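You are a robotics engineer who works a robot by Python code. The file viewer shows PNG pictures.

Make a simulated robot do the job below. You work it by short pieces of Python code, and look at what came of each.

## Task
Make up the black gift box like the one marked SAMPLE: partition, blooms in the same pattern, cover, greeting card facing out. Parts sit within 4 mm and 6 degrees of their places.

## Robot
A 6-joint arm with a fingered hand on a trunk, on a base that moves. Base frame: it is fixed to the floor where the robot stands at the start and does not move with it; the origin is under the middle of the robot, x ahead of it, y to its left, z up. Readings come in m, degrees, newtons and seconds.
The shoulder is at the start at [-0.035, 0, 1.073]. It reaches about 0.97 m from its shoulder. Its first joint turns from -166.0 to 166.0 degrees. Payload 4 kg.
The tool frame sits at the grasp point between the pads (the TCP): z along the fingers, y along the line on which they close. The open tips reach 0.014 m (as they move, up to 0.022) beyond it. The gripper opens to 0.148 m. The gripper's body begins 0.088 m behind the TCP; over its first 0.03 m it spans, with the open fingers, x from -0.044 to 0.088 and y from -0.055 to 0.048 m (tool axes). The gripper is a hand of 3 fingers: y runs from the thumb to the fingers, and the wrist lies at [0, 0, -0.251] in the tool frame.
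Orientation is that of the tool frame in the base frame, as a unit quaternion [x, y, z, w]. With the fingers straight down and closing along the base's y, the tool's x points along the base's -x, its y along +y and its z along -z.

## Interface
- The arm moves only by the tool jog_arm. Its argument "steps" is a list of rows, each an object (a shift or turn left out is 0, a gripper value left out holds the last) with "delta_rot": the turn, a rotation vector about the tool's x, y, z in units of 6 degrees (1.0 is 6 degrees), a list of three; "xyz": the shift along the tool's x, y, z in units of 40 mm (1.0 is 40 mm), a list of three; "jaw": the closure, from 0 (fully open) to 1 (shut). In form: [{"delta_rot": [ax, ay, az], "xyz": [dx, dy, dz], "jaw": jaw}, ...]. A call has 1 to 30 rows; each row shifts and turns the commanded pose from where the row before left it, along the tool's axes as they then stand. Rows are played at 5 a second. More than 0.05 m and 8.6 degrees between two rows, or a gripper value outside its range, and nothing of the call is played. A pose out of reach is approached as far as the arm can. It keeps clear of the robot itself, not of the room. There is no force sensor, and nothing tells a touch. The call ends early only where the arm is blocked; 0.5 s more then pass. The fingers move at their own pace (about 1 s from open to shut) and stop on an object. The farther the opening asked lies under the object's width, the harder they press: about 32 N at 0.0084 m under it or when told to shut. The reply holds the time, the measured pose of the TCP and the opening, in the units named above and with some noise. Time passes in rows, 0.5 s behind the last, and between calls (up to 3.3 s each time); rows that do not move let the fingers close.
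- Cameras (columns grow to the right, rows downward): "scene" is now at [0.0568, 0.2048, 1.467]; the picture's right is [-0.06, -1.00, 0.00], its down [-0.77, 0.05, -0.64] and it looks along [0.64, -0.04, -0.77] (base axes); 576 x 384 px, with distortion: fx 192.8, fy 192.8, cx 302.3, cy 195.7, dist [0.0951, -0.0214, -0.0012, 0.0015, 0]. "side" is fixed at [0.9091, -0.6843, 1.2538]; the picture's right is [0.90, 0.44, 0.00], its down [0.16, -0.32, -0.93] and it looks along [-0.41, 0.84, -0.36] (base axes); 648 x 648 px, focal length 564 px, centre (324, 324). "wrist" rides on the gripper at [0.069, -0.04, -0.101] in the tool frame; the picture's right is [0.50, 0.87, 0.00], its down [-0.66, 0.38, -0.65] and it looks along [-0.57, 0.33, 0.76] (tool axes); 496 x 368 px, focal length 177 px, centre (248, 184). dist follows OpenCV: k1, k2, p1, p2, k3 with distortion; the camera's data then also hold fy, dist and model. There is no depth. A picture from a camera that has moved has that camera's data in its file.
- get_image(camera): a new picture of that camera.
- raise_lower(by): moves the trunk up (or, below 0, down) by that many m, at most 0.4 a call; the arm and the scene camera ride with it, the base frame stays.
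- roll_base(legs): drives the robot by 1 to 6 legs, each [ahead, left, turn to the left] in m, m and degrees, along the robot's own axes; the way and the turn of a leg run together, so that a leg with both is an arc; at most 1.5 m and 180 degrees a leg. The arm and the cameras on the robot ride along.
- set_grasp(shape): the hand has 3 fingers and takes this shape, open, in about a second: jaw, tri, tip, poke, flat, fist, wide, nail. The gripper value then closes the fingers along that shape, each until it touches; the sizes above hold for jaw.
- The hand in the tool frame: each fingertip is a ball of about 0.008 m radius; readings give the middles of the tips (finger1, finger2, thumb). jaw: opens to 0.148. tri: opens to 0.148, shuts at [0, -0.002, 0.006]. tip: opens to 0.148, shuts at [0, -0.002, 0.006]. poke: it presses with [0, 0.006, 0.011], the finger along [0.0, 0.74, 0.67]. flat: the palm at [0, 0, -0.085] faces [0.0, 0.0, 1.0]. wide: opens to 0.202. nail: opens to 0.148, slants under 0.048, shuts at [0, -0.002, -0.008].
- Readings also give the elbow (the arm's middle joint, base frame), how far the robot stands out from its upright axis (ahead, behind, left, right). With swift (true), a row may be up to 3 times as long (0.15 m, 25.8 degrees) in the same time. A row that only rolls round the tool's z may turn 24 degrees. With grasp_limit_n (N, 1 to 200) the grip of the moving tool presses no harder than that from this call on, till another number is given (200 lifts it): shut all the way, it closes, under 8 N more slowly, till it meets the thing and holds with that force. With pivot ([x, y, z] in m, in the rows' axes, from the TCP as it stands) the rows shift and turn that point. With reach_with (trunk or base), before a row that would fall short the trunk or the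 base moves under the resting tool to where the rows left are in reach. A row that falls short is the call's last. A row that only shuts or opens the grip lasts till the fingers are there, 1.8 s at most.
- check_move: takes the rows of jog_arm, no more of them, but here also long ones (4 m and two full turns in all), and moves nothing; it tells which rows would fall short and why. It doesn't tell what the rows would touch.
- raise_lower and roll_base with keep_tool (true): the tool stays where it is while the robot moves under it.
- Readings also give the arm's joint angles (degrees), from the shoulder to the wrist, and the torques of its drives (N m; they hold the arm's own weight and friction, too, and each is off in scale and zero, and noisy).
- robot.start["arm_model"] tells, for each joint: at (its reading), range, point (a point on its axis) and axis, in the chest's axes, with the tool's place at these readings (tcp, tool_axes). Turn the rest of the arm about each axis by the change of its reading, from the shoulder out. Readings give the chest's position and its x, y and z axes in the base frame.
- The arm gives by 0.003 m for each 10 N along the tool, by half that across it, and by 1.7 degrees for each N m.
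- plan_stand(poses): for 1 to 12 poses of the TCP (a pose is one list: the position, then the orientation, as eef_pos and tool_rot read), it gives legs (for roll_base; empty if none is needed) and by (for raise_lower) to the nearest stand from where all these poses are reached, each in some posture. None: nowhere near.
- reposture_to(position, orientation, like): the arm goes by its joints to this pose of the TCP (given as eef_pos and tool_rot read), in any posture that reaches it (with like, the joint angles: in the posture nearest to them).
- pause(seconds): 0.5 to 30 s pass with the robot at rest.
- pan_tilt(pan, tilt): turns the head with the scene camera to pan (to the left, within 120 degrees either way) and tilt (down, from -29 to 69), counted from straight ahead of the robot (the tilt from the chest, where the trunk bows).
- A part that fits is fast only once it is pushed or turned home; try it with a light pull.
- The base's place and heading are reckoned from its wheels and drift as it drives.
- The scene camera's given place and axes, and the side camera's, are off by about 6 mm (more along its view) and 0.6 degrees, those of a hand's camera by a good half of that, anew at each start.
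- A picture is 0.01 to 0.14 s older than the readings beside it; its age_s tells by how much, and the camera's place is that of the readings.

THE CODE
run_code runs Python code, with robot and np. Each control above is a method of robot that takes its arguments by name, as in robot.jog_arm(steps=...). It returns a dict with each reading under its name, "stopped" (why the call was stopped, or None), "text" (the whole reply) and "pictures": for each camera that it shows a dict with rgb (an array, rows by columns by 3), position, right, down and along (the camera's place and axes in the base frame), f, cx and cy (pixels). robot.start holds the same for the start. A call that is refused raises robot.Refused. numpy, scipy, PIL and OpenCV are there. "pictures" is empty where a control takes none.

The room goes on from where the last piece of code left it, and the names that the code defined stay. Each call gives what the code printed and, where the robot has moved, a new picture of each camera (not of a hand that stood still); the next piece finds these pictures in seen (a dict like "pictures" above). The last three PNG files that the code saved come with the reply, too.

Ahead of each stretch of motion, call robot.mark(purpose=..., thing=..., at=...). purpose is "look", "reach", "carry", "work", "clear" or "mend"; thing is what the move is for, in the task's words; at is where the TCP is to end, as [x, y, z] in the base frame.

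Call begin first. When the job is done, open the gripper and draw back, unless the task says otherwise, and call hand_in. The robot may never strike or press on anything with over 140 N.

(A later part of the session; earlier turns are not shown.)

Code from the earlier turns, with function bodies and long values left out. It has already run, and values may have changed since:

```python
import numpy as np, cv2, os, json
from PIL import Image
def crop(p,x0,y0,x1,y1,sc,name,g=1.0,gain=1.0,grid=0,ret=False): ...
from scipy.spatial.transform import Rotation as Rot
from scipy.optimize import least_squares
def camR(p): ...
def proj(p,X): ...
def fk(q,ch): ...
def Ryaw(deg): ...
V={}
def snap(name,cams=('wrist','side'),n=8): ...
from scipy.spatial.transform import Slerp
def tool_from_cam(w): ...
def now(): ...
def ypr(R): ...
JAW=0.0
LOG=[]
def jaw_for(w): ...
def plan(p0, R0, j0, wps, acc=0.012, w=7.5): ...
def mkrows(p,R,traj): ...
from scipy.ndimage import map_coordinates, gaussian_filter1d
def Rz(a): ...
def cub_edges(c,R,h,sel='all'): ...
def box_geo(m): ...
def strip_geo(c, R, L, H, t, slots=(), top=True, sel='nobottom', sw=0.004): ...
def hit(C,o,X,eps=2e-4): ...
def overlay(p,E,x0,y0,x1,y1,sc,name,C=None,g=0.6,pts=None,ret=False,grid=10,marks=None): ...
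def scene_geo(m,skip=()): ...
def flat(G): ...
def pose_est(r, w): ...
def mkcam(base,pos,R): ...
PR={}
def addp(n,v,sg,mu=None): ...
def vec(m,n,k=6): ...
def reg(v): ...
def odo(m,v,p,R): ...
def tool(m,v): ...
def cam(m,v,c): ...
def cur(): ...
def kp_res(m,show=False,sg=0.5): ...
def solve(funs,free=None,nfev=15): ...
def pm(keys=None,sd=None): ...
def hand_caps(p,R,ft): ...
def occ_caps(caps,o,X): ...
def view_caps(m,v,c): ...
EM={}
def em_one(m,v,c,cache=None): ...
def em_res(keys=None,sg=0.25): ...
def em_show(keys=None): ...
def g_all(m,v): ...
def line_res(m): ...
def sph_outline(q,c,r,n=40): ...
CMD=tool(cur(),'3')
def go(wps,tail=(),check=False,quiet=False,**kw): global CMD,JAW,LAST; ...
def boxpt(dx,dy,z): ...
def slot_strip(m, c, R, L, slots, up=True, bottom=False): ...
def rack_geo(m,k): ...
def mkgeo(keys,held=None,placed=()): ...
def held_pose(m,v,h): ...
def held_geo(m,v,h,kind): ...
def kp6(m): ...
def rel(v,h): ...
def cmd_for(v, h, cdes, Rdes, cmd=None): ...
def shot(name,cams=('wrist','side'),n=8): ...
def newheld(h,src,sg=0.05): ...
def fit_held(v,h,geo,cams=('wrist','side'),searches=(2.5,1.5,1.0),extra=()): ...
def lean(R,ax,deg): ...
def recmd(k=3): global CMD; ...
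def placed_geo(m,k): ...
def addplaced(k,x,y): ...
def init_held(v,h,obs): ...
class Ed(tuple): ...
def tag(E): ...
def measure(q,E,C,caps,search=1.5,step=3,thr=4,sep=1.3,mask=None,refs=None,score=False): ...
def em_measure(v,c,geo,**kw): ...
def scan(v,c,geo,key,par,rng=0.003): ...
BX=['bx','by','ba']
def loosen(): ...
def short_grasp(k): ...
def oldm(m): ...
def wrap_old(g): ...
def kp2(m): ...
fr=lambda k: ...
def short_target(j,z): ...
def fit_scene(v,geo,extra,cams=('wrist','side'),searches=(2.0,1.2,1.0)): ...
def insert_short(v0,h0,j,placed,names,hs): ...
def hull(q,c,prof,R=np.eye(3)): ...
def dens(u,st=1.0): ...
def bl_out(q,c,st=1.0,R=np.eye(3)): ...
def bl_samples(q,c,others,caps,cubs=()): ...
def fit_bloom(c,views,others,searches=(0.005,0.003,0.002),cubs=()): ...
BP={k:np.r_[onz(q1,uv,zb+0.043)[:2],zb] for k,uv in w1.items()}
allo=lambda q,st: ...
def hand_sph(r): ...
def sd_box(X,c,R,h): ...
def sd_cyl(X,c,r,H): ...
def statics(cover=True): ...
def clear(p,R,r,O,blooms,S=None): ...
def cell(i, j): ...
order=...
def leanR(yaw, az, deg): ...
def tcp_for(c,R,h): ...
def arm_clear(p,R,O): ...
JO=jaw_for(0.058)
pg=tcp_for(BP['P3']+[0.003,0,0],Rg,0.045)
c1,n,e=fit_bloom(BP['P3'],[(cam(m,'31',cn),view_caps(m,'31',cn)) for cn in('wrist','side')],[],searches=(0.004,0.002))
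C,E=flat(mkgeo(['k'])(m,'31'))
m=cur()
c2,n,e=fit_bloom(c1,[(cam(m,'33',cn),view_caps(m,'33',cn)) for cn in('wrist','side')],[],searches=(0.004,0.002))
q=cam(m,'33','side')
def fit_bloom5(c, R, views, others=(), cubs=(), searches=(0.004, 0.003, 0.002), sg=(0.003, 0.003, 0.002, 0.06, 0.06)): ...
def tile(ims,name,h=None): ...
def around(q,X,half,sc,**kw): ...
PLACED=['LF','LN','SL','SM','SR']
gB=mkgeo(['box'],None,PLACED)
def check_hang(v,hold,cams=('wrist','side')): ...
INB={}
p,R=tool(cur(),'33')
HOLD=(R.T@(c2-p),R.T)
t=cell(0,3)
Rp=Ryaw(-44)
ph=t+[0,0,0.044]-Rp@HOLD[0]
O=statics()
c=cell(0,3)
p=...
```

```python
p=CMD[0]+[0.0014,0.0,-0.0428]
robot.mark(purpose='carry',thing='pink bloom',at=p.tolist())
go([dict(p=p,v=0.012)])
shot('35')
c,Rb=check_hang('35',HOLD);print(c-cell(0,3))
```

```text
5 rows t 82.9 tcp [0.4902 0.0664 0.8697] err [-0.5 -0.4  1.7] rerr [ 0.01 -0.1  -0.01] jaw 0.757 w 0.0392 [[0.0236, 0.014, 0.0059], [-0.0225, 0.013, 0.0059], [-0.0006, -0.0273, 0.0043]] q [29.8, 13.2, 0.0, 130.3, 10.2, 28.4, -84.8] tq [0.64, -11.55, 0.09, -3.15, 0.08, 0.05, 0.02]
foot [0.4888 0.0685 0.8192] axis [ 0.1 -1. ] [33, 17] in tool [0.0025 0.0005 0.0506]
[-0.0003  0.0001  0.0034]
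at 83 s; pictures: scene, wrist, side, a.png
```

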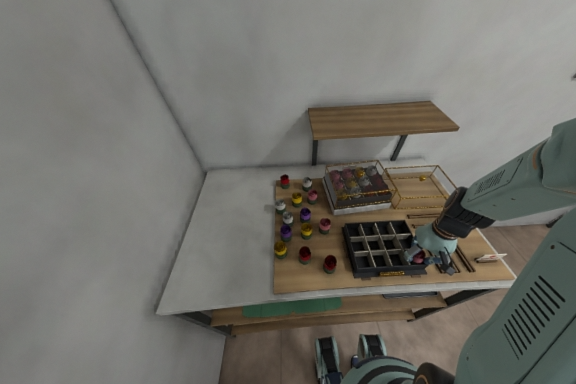

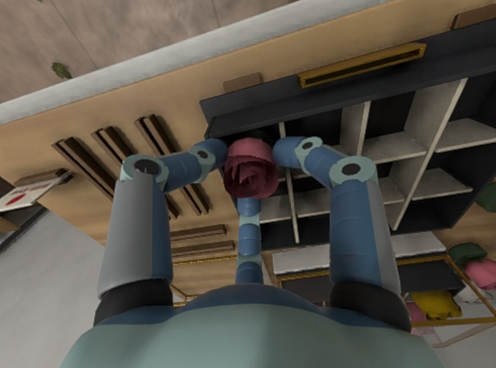

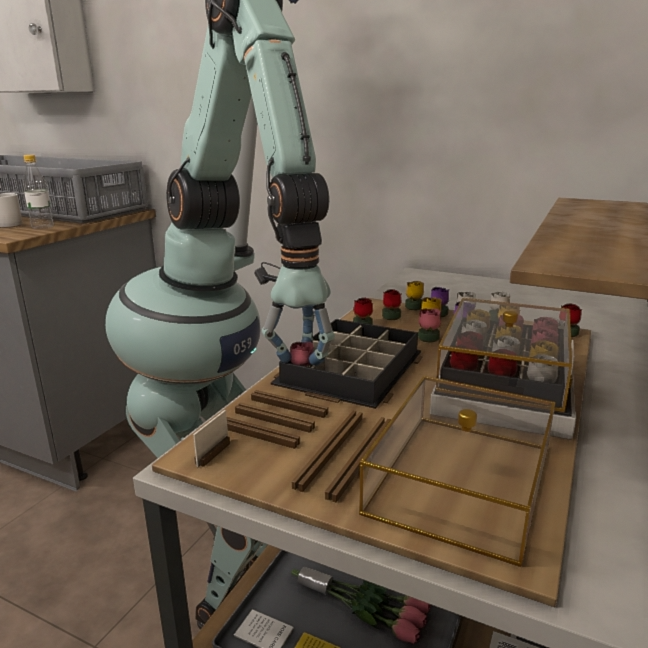

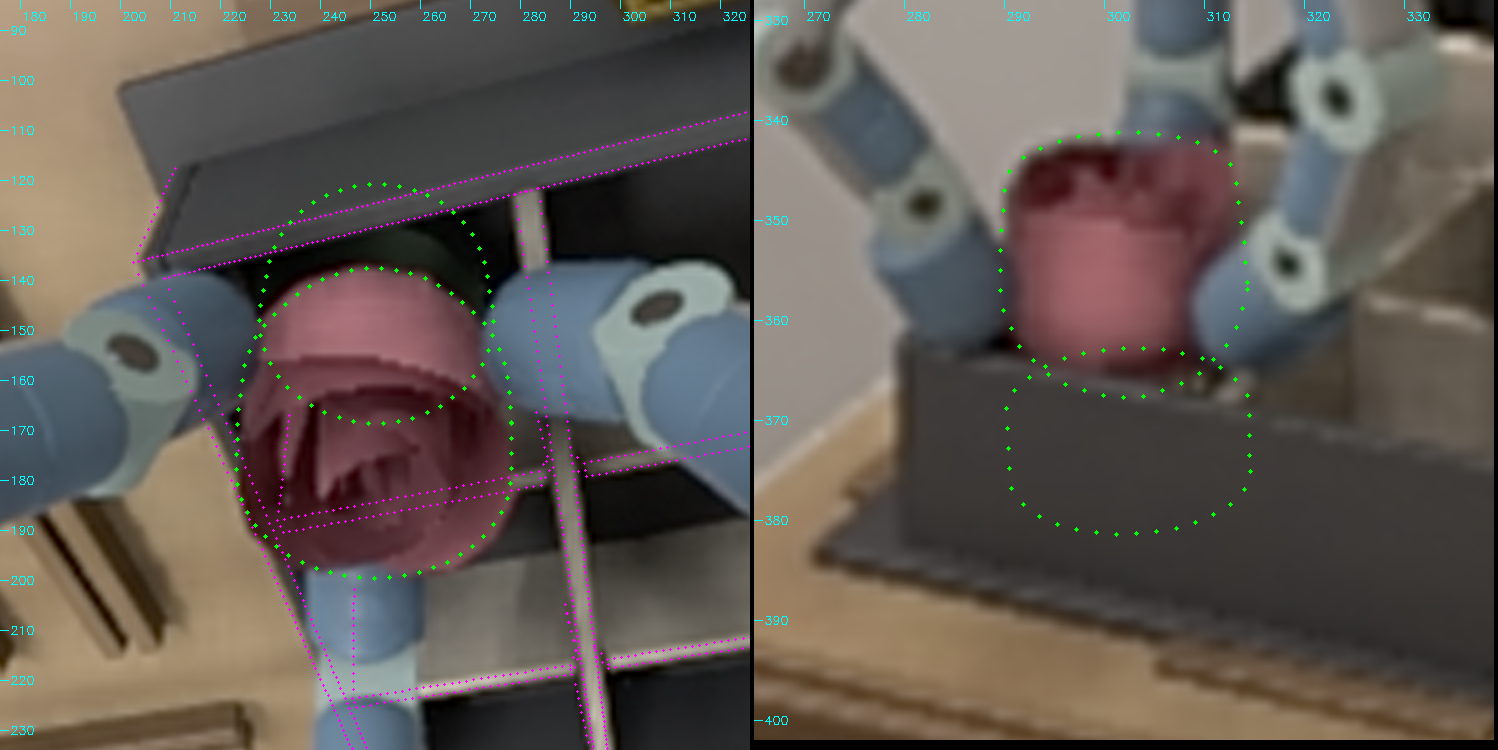

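```python
def path_clear(wps,r,held=None,skip=(),O=None,start=None,extra={}):
    # least clearance of hand (and held bloom) along a planned path
    O=statics() if O is None else O
    p,R=start or CMD
    tr=[(p,R,JAW)]+plan(p,R,JAW,wps);B={k:v for k,v in {**BP,**INB,**extra}.items() if k not in skip}
    S=hand_sph(r);best=(9,None,None);bh=(9,None,None)
    for i in range(len(tr)-1):
        for t in np.linspace(0,1,5):
            pp=tr[i][0]+(tr[i+1][0]-tr[i][0])*t;RR=Slerp([0,1],Rot.from_matrix([tr[i][1],tr[i+1][1]]))(t).as_matrix()
            d,k=clear(pp,RR,r,O,B,S)
            if d<best[0]: best=(round(d*1e3,1)/1e3,k,i)
            if held is not None:
                c=pp+RR@held[0];Rb=RR@held[1];a=np.linspace(0,2*np.pi,16,endpoint=False)
                X=np.concatenate([c+np.c_[0.0205*np.cos(a),0.0205*np.sin(a),np.full(16,z)]@Rb.T for z in (0.0,0.015,0.035,0.055)])
                dd={k:sd_box(X,*o).min() for k,o in O.items()};dd.update({k:sd_cyl(X,cc,0.0208,0.057).min() for k,cc in B.items()})
                k=min(dd,key=dd.get)
                if dd[k]<bh[0]: bh=(round(dd[k]*1e3,1)/1e3,k,i)
    return len(tr)-1,best,bh
O=statics()
# clearance at each cell for release, by yaw and opening
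pl={}
for nm,i,j in order:
    c=cell(i,j);p=c+[0,0,0.0505+0.002]
    Ow={k:v for k,v in O.items()}
    out=[]
    for yaw in (-75,-60,-52,-44,-36,-28):
        out.append((yaw,[round(clear(p,Ryaw(yaw),r,{'s':O['sample']},pl)[0]*1e3,1) for r in (0.034,0.037)]))
    print(nm,i,j,[(y,float(a[0]),float(a[1])) for y,a in out])
    pl[nm]=c
for yaw in range(-130,11,10):
    R=Ryaw(yaw);B={k:v for k,v in BP.items() if k not in('P1','P3')}
    print(yaw,clear(tcp_for(BP['P1'],R,0.045),R,0.037,O,B))
```

```text
P3 0 3 [(-75, 181.2, 180.3), (-60, 170.3, 169.1), (-52, 166.1, 164.7), (-44, 162.8, 161.4), (-36, 160.6, 159.1), (-28, 159.5, 158.0)]
P1 0 2 [(-75, 8.2, 8.2), (-60, 17.4, 17.8), (-52, 13.0, 13.1), (-44, 7.9, 7.9), (-36, 2.7, 2.3), (-28, -2.4, -3.2)]
Y2 0 1 [(-75, 8.2, 8.2), (-60, 17.4, 17.8), (-52, 13.0, 13.1), (-44, 7.9, 7.9), (-36, 2.7, 2.3), (-28, -2.4, -3.2)]
W1 0 0 [(-75, 8.2, 8.2), (-60, 17.4, 17.8), (-52, 13.0, 13.1), (-44, 7.9, 7.9), (-36, 2.7, 2.3), (-28, -2.4, -3.2)]
P2 1 3 [(-75, -9.7, -11.2), (-60, -1.5, -2.3), (-52, 3.6, 3.2), (-44, 8.8, 8.8), (-36, 6.3, 5.1), (-28, 2.0, 0.5)]
Y3 1 2 [(-75, -9.7, -11.2), (-60, -1.5, -2.3), (-52, 3.6, 3.2), (-44, 6.6, 4.6), (-36, 2.7, 2.3), (-28, -2.4, -3.2)]
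W2 1 1 [(-75, -9.7, -11.2), (-60, -1.5, -2.3), (-52, 3.6, 3.2), (-44, 6.6, 4.6), (-36, 2.7, 2.3), (-28, -2.4, -3.2)]
R1 1 0 [(-75, -9.7, -11.2), (-60, -1.5, -2.3), (-52, 3.6, 3.2), (-44, 6.6, 4.6), (-36, 2.7, 2.3), (-28, -2.4, -3.2)]
Y1 2 3 [(-75, -9.7, -11.2), (-60, -1.5, -2.3), (-52, 3.6, 3.2), (-44, 8.8, 8.8), (-36, 6.3, 5.1), (-28, 2.0, 0.5)]
W3 2 2 [(-75, -9.7, -11.2), (-60, -1.5, -2.3), (-52, 3.6, 3.2), (-44, 6.6, 4.6), (-36, 2.7, 2.3), (-28, -2.4, -3.2)]
R3 2 1 [(-75, -9.7, -11.2), (-60, -1.5, -2.3), (-52, 3.6, 3.2), (-44, 6.6, 4.6), (-36, 2.7, 2.3), (-28, -2.4, -3.2)]
R2 2 0 [(-75, -9.7, -11.2), (-60, -1.5, -2.3), (-52, 3.6, 3.2), (-44, 6.6, 4.6), (-36, 2.7, 2.3), (-28, -2.4, -3.2)]
-130 (np.float64(0.014867104751068503), 'Y2')
-120 (np.float64(0.013470621845828099), 'V2')
-110 (np.float64(0.007920077310672869), 'V2')
-100 (np.float64(0.005199018351524745), 'V2')
-90 (np.float64(0.005888814023164516), 'V2')
-80 (np.float64(0.009793717587617901), 'V2')
-70 (np.float64(0.0021177938671717023), 'Y2')
-60 (np.float64(-0.004443437680895251), 'Y2')
-50 (np.float64(-0.007818206731768265), 'Y2')
-40 (np.float64(-0.007263750201958474), 'Y2')
-30 (np.float64(-0.002749813095145934), 'Y2')
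-20 (np.float64(0.004383950849208427), 'Y2')
-10 (np.float64(0.012647319691571663), 'Y2')
0 (np.float64(0.013470621845828088), 'V2')
10 (np.float64(0.007920077310672917), 'V2')
at 83 s; pictures: none, as the robot has not moved
```

```python
p=CMD[0]+[0,0,-0.0018]
robot.mark(purpose='carry',thing='pink bloom',at=p.tolist())
go([dict(p=p,v=0.006)],tail=[JO])
INB['P3']=cell(0,3);BP.pop('P3')
def hover_wps(nm,R,dz=0.034,rise=0.042):
    g=tcp_for(BP[nm],R,0.045);h=g-R[:,2]*dz
    return [dict(p=CMD[0]+[0,0,rise],v=0.02,b=0.014),dict(p=h+[0,0,0.014],R=R,v=0.045,b=0.014),dict(p=h,v=0.02)]
R=Ryaw(-80);w=hover_wps('P1',R);print(path_clear(w,0.037,skip=('P3',)))
shot('36')
m=cur();vs=[(cam(m,'36',cn),view_caps(m,'36',cn)) for cn in('wrist','side')]
print(fit_bloom(cell(0,3),vs,[],cubs=box_geo(m)[0]),cell(0,3))
C,E=flat(gB(m,'36'));c=cell(0,3)
tile([around(vs[0][0],c+[0,0,.03],75,5,pts=bl_out(vs[0][0],c,3),E=E,C=C)]+[around(q,c+[0,0,.02],37,10,pts=bl_out(q,c,2)) for q,_ in vs[1:]],'a.png')
```

```text
2 rows t 84.3 tcp [0.4908 0.067  0.8684] err [0.1 0.2 2.1] rerr [-0.21  0.01 -0.02] jaw 0.608 w 0.0606 [[0.0325, 0.0181, 0.0068], [-0.0326, 0.0185, 0.0058], [0.0, -0.0381, 0.0058]] q [29.6, 13.3, 0.0, 130.3, 9.8, 28.2, -84.2] tq [1.97, -10.45, 0.18, -2.22, -0.24, 0.29, 0.01]
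(13, (np.float64(-0.0017), 'wall3', 0), (9, None, None))
(array([0.4877, 0.0661, 0.8158]), 69, 0.2790731683889689) [0.4891 0.0684 0.8158]
at 84 s; pictures: scene, wrist, side, a.png
```

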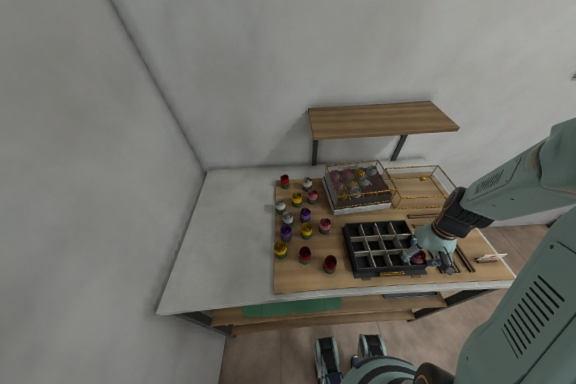

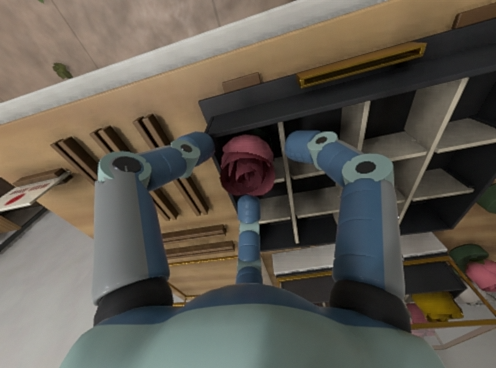

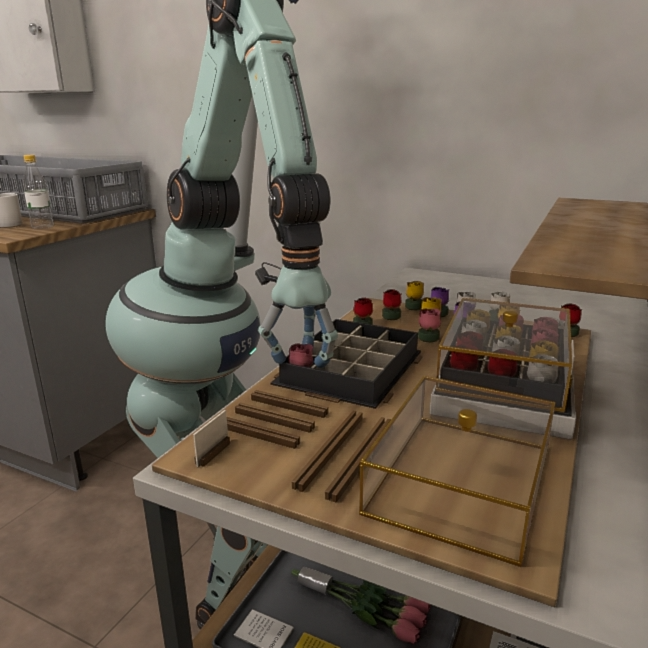

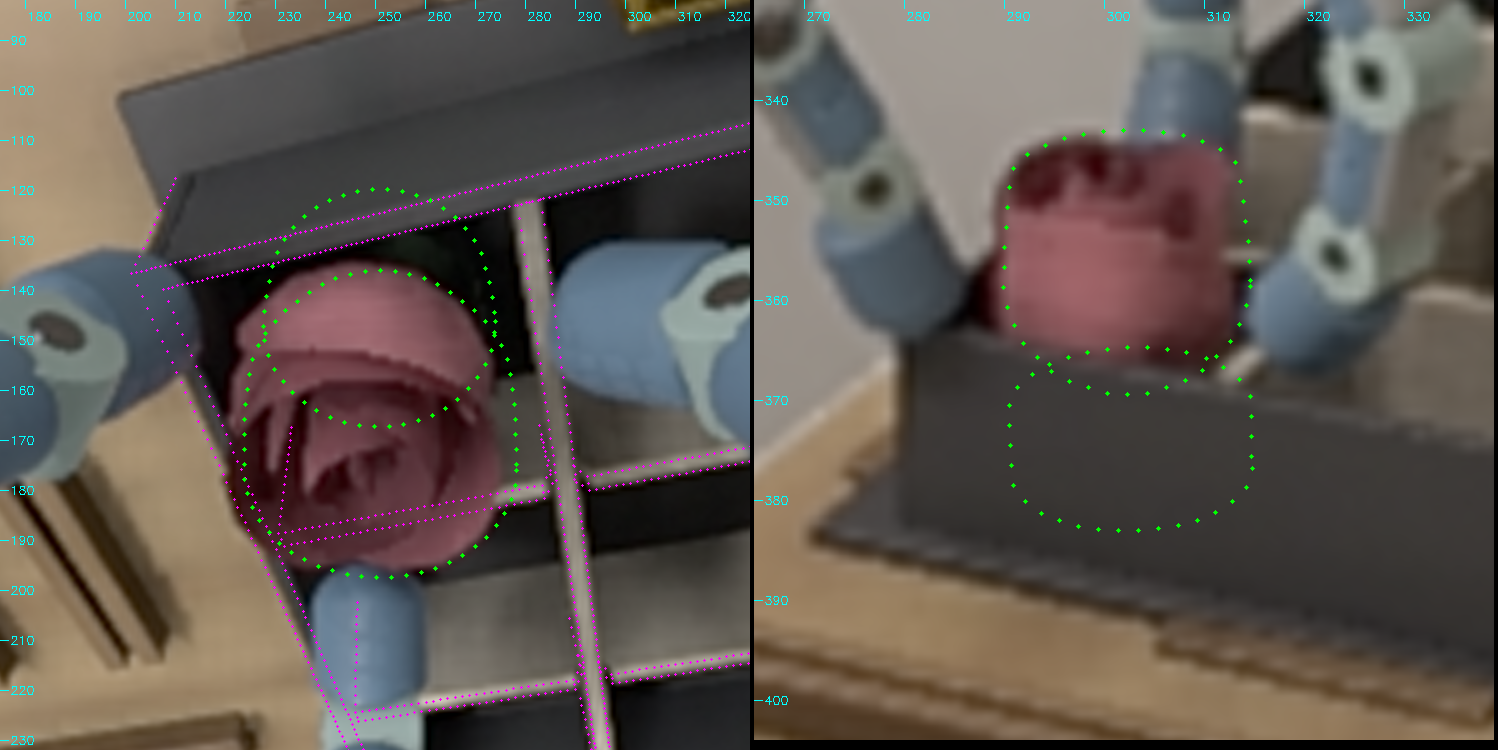

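```python
def fit_view(v,blooms,cams=('wrist',),extra=(),searches=(2.0,1.2,1.0),show=False):
    for s_ in searches:
        for c in cams:
            m=cur();G=gB(m,v);C,E=flat(G);refs=sum([[None]*len(g[1]) if k in('box','cover') else [e.ref for e in tag(g[1])] for k,g in G.items()],[])
            caps=view_caps(m,v,c)+[(b+[0,0,0.018],b+[0,0,0.042],0.026) for b in blooms]
            EM[(v,c)]=(gB,measure(cam(m,v,c),E,C,caps,refs=refs,search=s_,step=2,thr=3))
        solve([em_res([(v,c) for c in cams])],free=lambda k:k.startswith('v%s_'%v) or k in extra,nfev=8)
    if show: em_show([(v,c) for c in cams])
    d=vec(cur(),'v%s_'%v);print('view',v,np.round(d[:3]*1e3,1),np.round(np.degrees(d[3:]),2))
def boxrel(c):
    m=cur();return Rz(m['ba']).T@(c-[m['bx'],m['by'],0])
def off(c,i,j): return np.round((boxrel(c)[:2]-[(i-1)*0.055,(1.5-j)*0.055])*1e3,1)
CELL={nm:(i,j) for nm,i,j in order}
def meas_in(v,names,cams=('wrist','side'),draw=True,upd=True):
    m=cur();vs=[(cam(m,v,cn),view_caps(m,v,cn)) for cn in cams];cubs=flat(gB(m,v))[0]
    for nm in names:
        oth=[b for k,b in {**INB,**BP}.items() if k!=nm]
        c,n,e=fit_bloom(INB[nm],vs,oth,cubs=cubs,searches=(0.004,0.003,0.002));print(nm,c,n,round(e,2),'off',off(c,*CELL[nm]))
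        if upd: INB[nm]=c
    if draw:
        C,E=flat(gB(m,v));c=INB[names[-1]];pts=lambda q,s:np.concatenate([bl_out(q,INB[k],s) for k in names])
        tile([around(vs[0][0],c+[0,0,.03],75,5,pts=pts(vs[0][0],3),E=E,C=C)]+[around(q,c+[0,0,.02],37,10,pts=pts(q,2)) for q,_ in vs[1:]],'a.png')
fit_view('36',[INB['P3']],show=True)
meas_in('36',['P3'],cams=('wrist',),draw=False,upd=False)
meas_in('36',['P3'])
fit_view('35',[INB['P3']],show=True)
m=cur();p,R=tool(m,'35');print(p,tool(m,'36')[0])
vs=[(cam(m,'35',cn),view_caps(m,'35',cn)) for cn in('wrist','side')]
c,Rb,n=fit_bloom5(p+R@HOLD[0],R@HOLD[1],vs,[],box_geo(m)[0]);print(c,off(c,0,3),off(c+Rb[:,2]*0.045,0,3))
```

```text
36 wrist 817 mad 0.23 rms 0.35 | 
view 36 [ 0.4 -0.6  0.4] [0.07 0.06 0.03]
P3 [0.4879 0.0653 0.8158] 43 0.29 off [-1.4 -3.4]
P3 [0.4882 0.0653 0.8158] 69 0.31 off [-1.1 -3.5]
35 wrist 836 mad 0.24 rms 0.35 | 
view 35 [ 0.3 -1.  -0. ] [0.02 0.09 0.09]
[0.4905 0.0654 0.8697] [0.4912 0.0663 0.8688]
[0.4878 0.07   0.8192] [-1.5  1.3] [ 0.1 -2.1]
at 84 s; pictures: a.png
```

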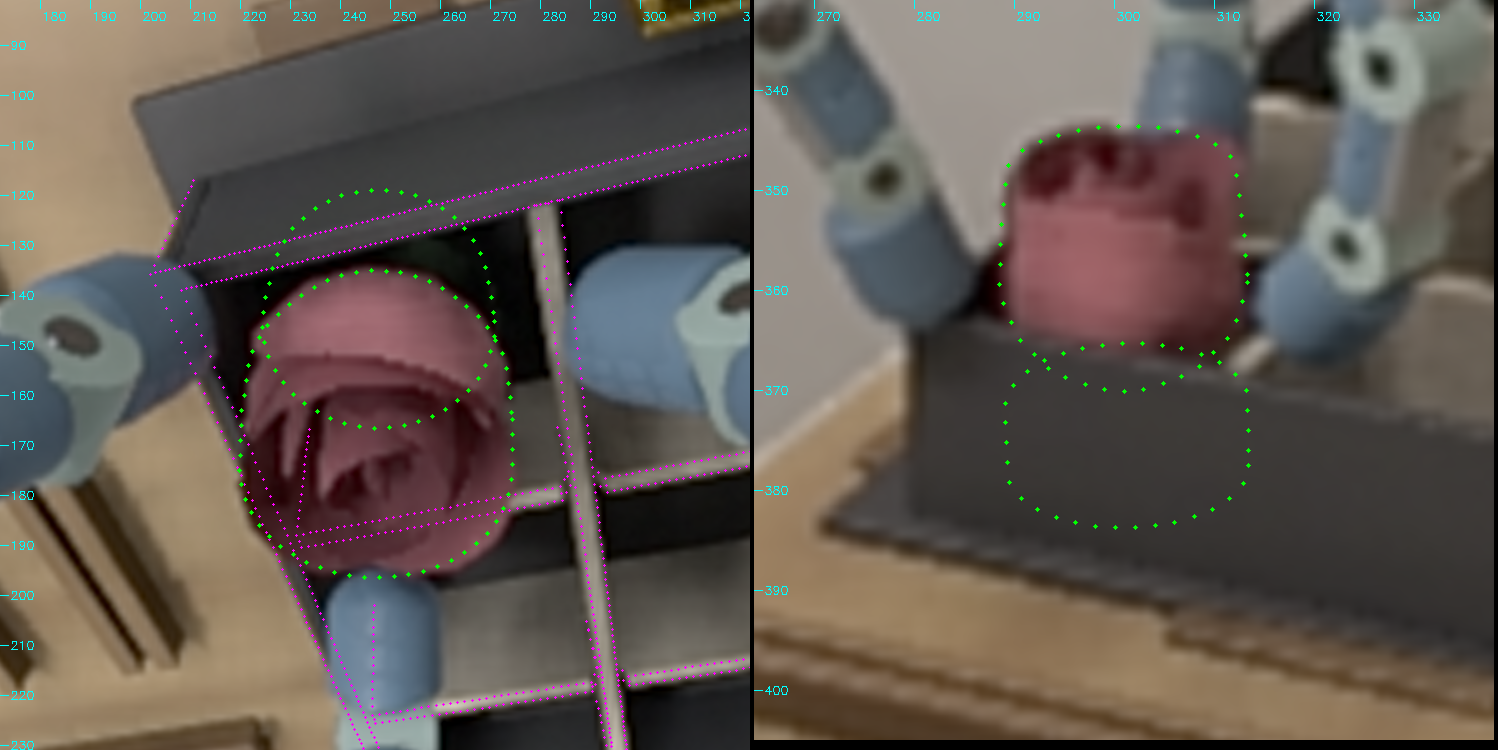

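```python
JC=jaw_for(0.036)
p=CMD[0]+[-0.0017,-0.002,0]
robot.mark(purpose='mend',thing='pink bloom',at=p.tolist())
go([dict(p=p,v=0.006)],tail=[JC],grasp_limit_n=2.5)
shot('37')
fit_view('37',[INB['P3']])
m=cur();p,R=tool(m,'37');print(p)
meas_in('37',['P3'])
```

```text
2 rows t 89.5 tcp [0.4882 0.0641 0.867 ] err [-0.8 -0.7  0.7] rerr [0.01 0.08 0.1 ] jaw 0.757 w 0.0478 [[0.0254, 0.0144, 0.007], [-0.0233, 0.0141, 0.007], [-0.0001, -0.0341, 0.0059]] q [30.2, 13.4, 0.0, 130.5, 10.3, 28.1, -85.4] tq [0.46, -11.95, 0.14, -3.71, 0.3, -0.01, 0.02]
view 37 [-0.9 -1.1  0.5] [-0.18 -0.19 -0.15]
[0.4873 0.063  0.8675]
P3 [0.4877 0.0646 0.8158] 54 0.32 off [-1.6 -4.2]
at 97 s; pictures: scene, wrist, side, a.png
```

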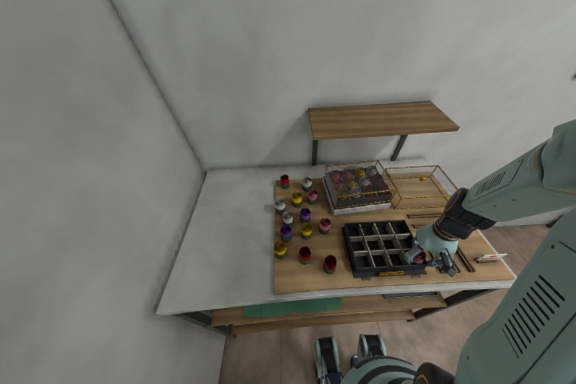

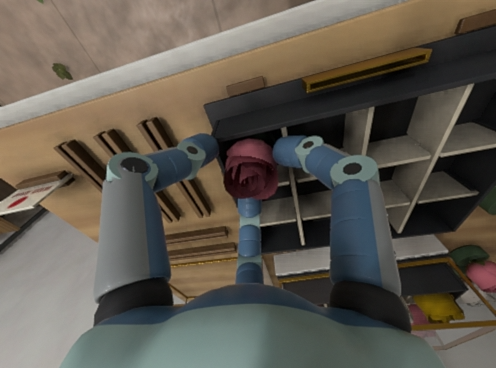

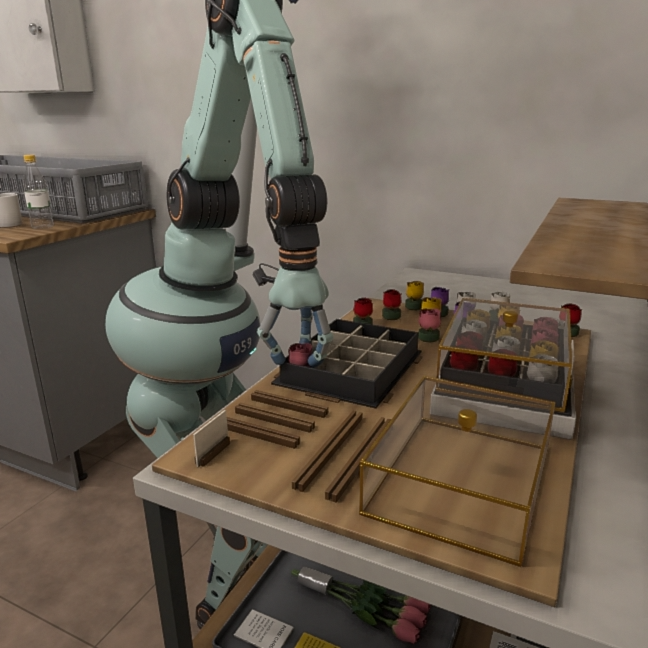

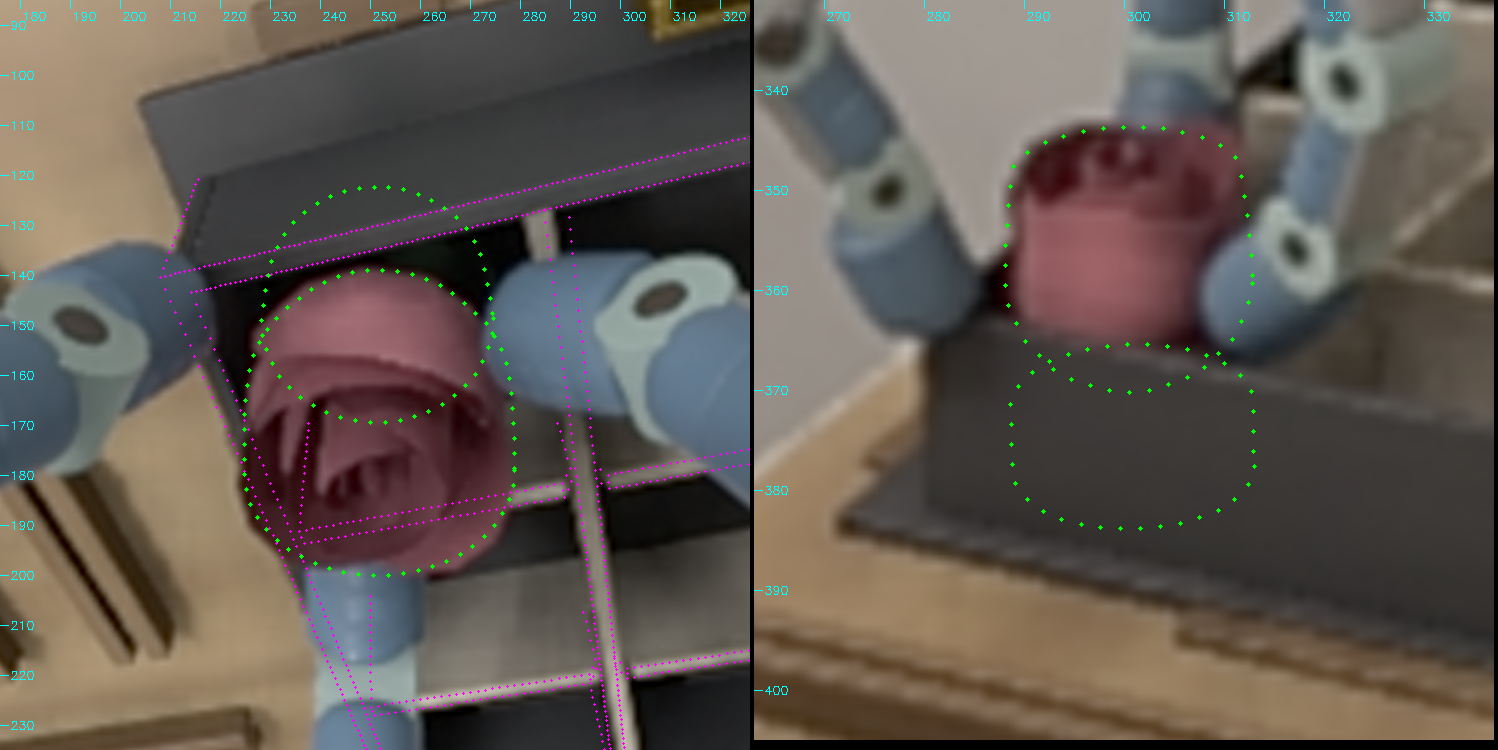

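```python
sv={k:list(v) for k,v in PR.items()}
for k in PR:
    if k.startswith('v37_'): PR[k][0]=0
loosen()
for k in ('bx','by'): PR[k][2]=0.003
fit_view('37',[INB['P3']],cams=('wrist','side'),extra=BX,searches=(4.5,3,2,1.2,1.0),show=True)
print([PR[k][0] for k in BX],[sv[k][0] for k in BX])
meas_in('37',['P3'])
m=cur();print(tool(m,'37')[0])
ims=[crop(V[v]['side'] if 'side' in V[v] else cam(m,v,'side'),265,300,425,410,5,'',g=0.7,grid=10,ret=True) for v in('36','37')]
tile(ims,'b.png')
q=cam(m,'37','wrist');C,E=flat(gB(m,'37'));overlay(q,E,180,10,496,290,4,'c.png',C=C)
```

```text
37 wrist 737 mad 0.34 rms 0.45 | 37 side 151 mad 0.26 rms 0.37 | 
view 37 [-0.3  0.2  0.6] [-0.21 -0.17 -0.1 ]
[np.float64(0.5443750558808067), np.float64(0.1530396998097313), np.float64(0.007699481798671002)] [np.float64(0.5438193198868875), np.float64(0.15158171742381668), np.float64(0.005778272307823591)]
P3 [0.4881 0.0656 0.8158] 59 0.35 off [-1.9 -4.5]
[0.4879 0.0643 0.8676]
at 97 s; pictures: a.png, b.png, c.png
```

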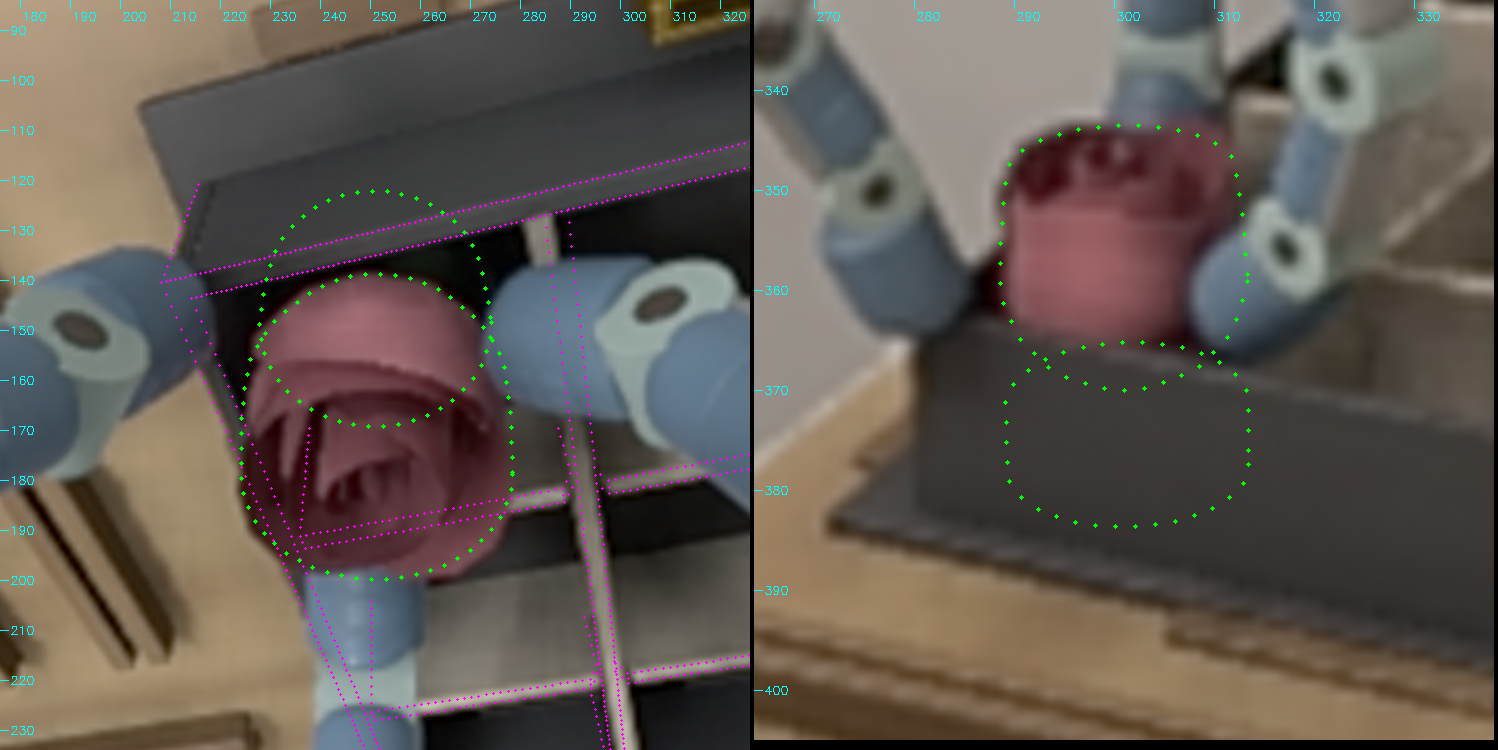

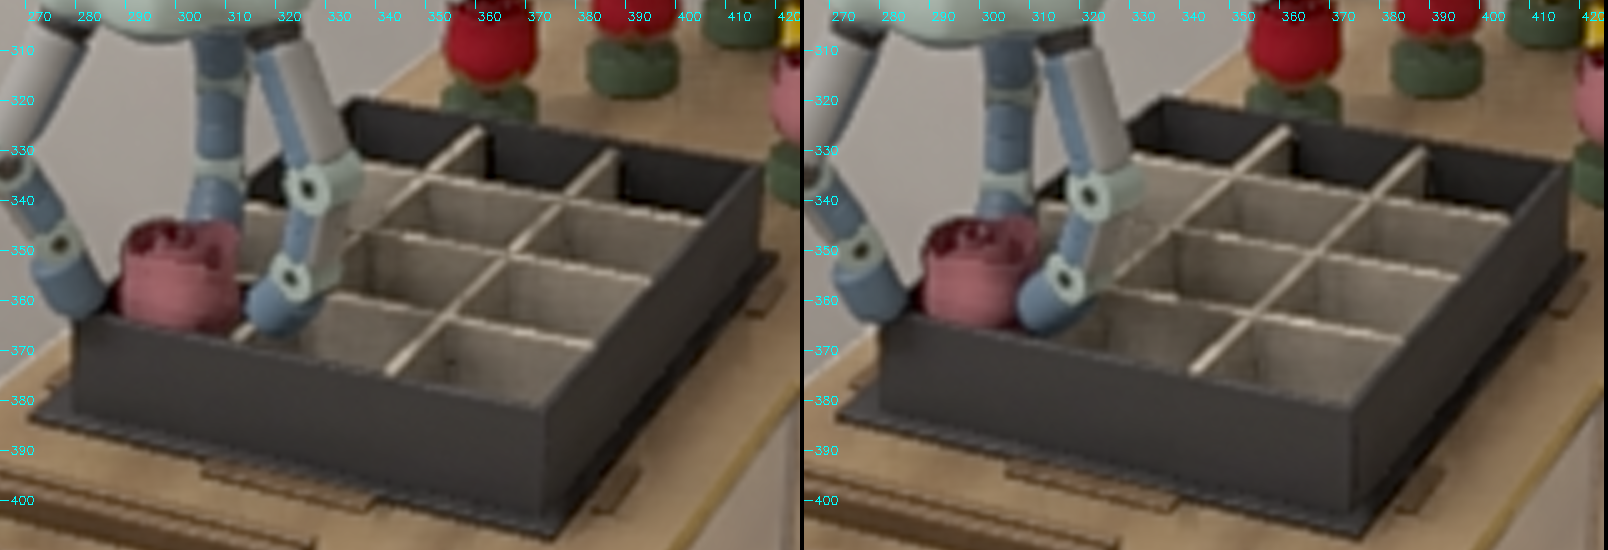

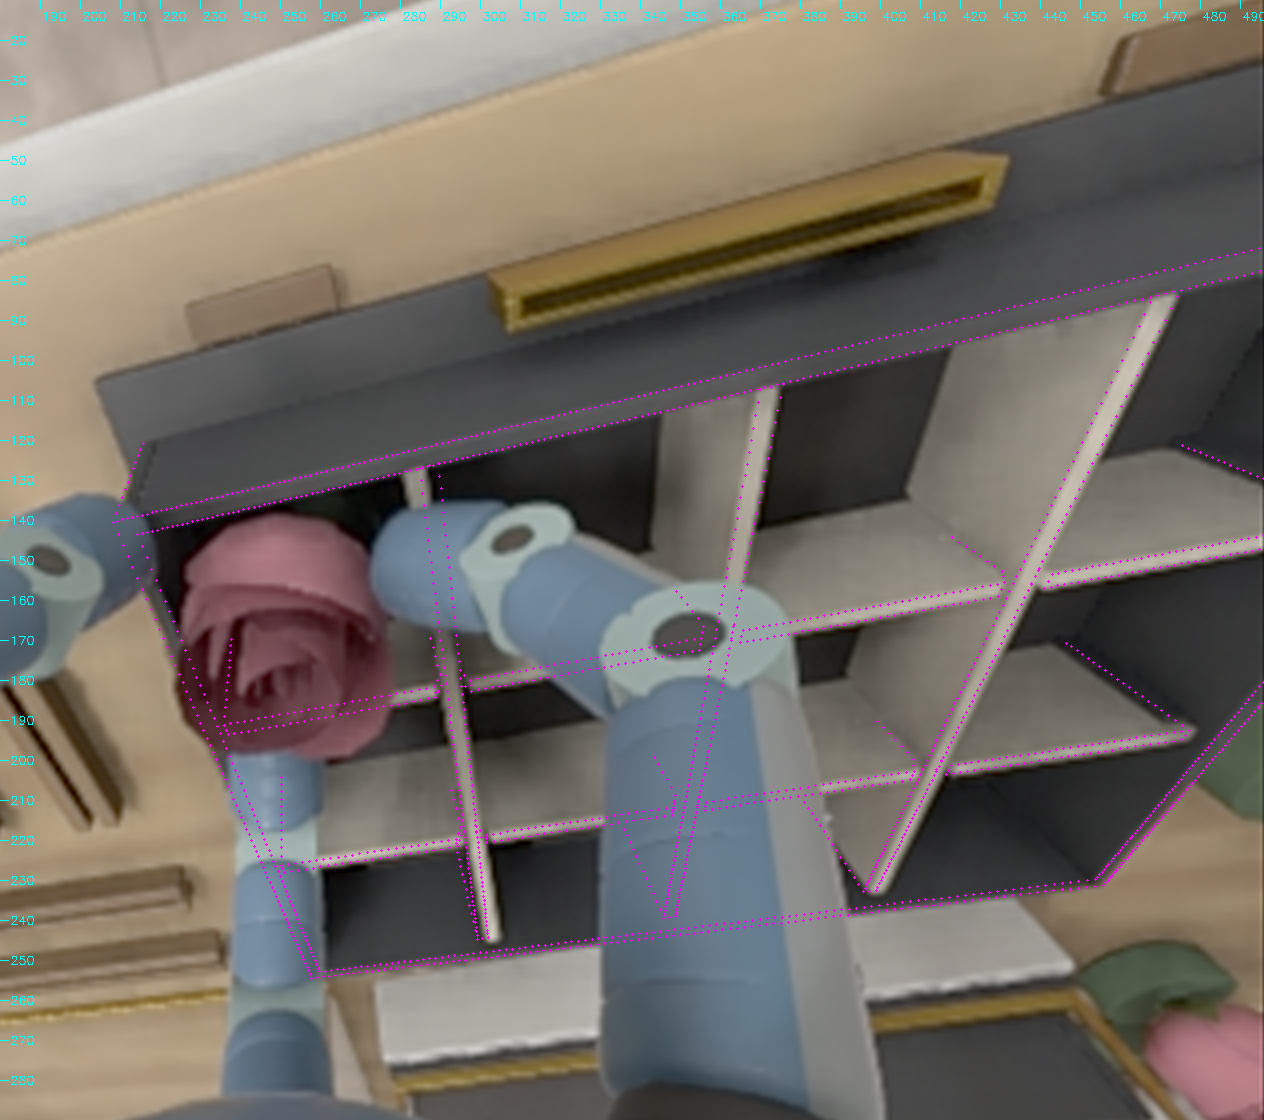

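```python
p=CMD[0]+[0.0008,0.001,0.0045]
robot.mark(purpose='mend',thing='pink bloom',at=p.tolist())
go([dict(p=p,v=0.004)],tail=[JC,JC],grasp_limit_n=4)
shot('38')
SRK=['SR_y','SR_w','SR_r']
for k,sg in zip(SRK,(0.002,0.03,0.05)): PR[k][1]=PR[k][0];PR[k][2]=sg
loosen()
fit_view('38',[INB['P3']],cams=('wrist','side'),extra=BX+SRK,searches=(4.5,3,2,1.2,1.0),show=True)
print({k:round(PR[k][0],4) for k in BX+SRK})
m=cur();p,R=tool(m,'38');print(p)
c,Rb=check_hang('38',(np.array([0.0013,0.0001,0.053]),HOLD[1]));print(off(c,0,3),off(c+Rb[:,2]*0.045,0,3))
```

```text
4 rows t 98.9 tcp [0.4897 0.0654 0.8699] err [-0.1 -0.4 -0.9] rerr [ 0.15 -0.06 -0.02] jaw 0.757 w 0.0444 [[0.0237, 0.0134, 0.0062], [-0.024, 0.0132, 0.0051], [-0.0006, -0.0303, 0.0052]] q [30.1, 13.1, 0.0, 130.3, 10.5, 28.6, -85.3] tq [1.18, -12.57, -0.01, -4.4, 0.08, 0.04, -0.01]
38 wrist 745 mad 0.30 rms 0.39 | 38 side 148 mad 0.23 rms 0.31 | 
view 38 [0.  0.7 0.5] [-0.2  -0.14 -0.12]
{'bx': np.float64(0.5456), 'by': np.float64(0.1536), 'ba': np.float64(0.0066), 'SR_y': np.float64(-0.0554), 'SR_w': np.float64(0.0375), 'SR_r': np.float64(0.0062)}
[0.4897 0.0661 0.8703]
foot [0.4898 0.0691 0.8182] axis [-1.6 -4.7] [35, 12] in tool [0.0022 0.0021 0.0521]
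[-1.4 -1.7] [-2.7 -5.4]
at 99 s; pictures: scene, wrist, side, a.png
```

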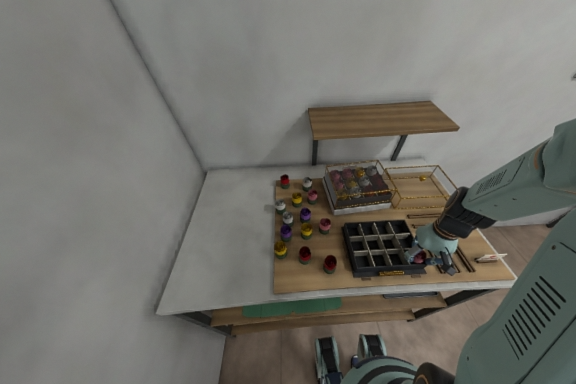

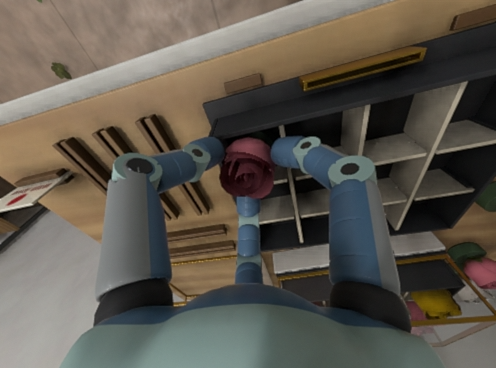

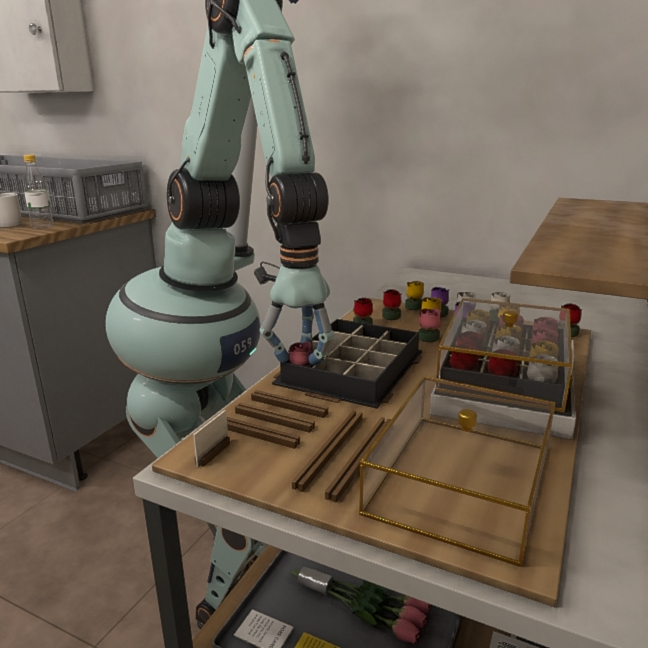

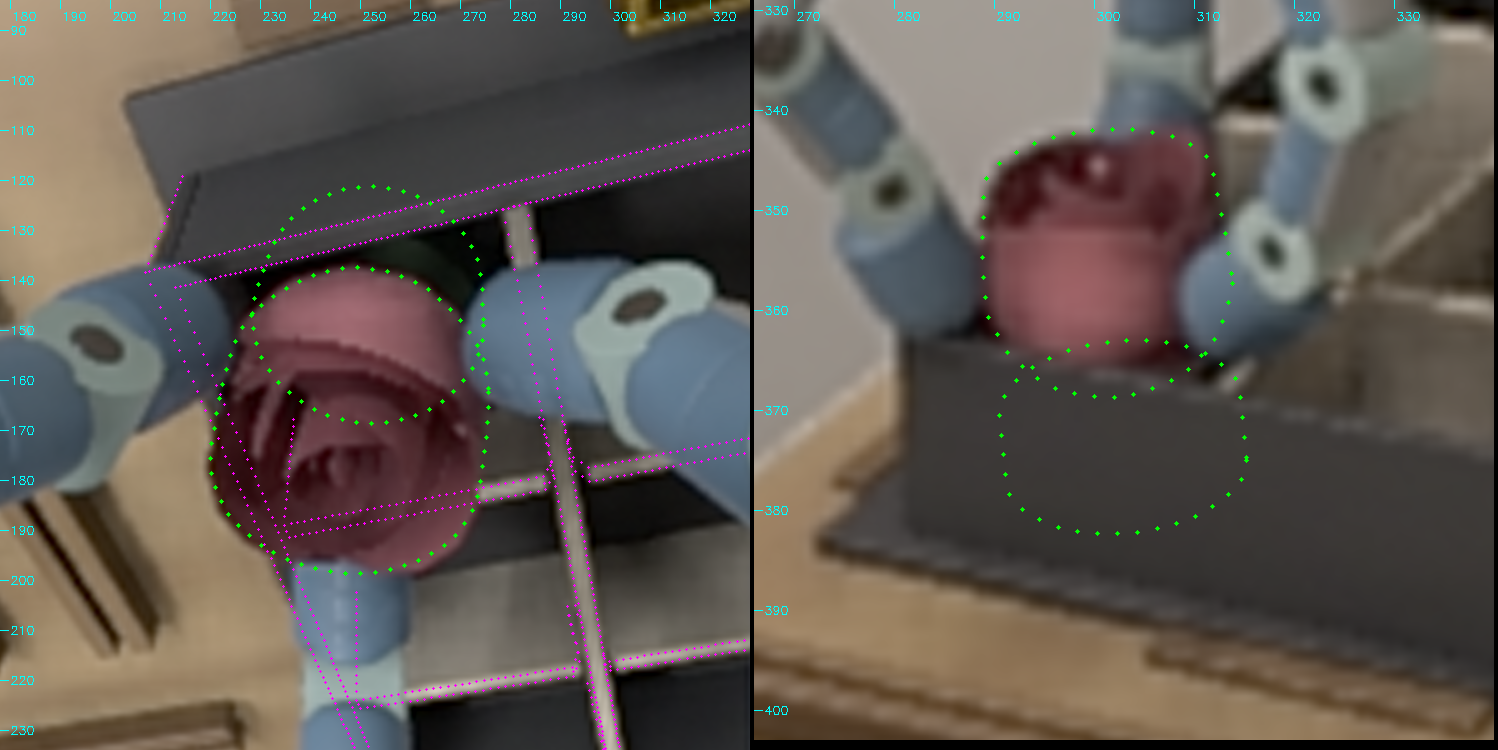

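```python
p=CMD[0]+[0.0022,0.003,0.0005]
robot.mark(purpose='mend',thing='pink bloom',at=p.tolist())
go([dict(p=p,v=0.004)])
shot('39');loosen()
fit_view('39',[INB['P3']],cams=('wrist','side'),extra=BX,searches=(2,1.2,1.0),show=True)
print({k:round(PR[k][0],4) for k in BX+SRK})
m=cur();p,R=tool(m,'39');print(p)
H2=(np.array([0.0022,0.0021,0.0521]),tool(m,'38')[1].T@Rb)
c,Rb=check_hang('39',H2);print(off(c,0,3),off(c+Rb[:,2]*0.045,0,3))
q=cam(m,'39','wrist');overlay(q,[],210,110,300,210,9,'b.png',g=0.45,pts=bl_out(q,c,4,Rb))
```

```text
2 rows t 99.6 tcp [0.4912 0.0687 0.871 ] err [-0.8 -0.  -0.3] rerr [ 0.11 -0.1  -0.03] jaw 0.757 w 0.0447 [[0.0237, 0.0134, 0.0062], [-0.0229, 0.0117, 0.0048], [-0.0006, -0.0303, 0.0052]] q [29.6, 12.9, 0.0, 130.3, 10.3, 28.6, -84.6] tq [1.0, -12.31, -0.01, -4.57, 0.1, -0.08, -0.1]
39 wrist 762 mad 0.30 rms 0.39 | 39 side 152 mad 0.20 rms 0.31 | 
view 39 [-0.3  0.5  0.2] [-0.17 -0.11 -0.15]
{'bx': np.float64(0.5456), 'by': np.float64(0.1539), 'ba': np.float64(0.0067), 'SR_y': np.float64(-0.0554), 'SR_w': np.float64(0.0375), 'SR_r': np.float64(0.0062)}
[0.4909 0.0693 0.8712]
foot [0.489  0.0749 0.8193] axis [ 1.1 -8.5] [34, 13] in tool [0.0055 0.0026 0.0518]
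[-2.1  3.9] [-1.3 -2.7]
at 100 s; pictures: scene, wrist, side, a.png, b.png
```

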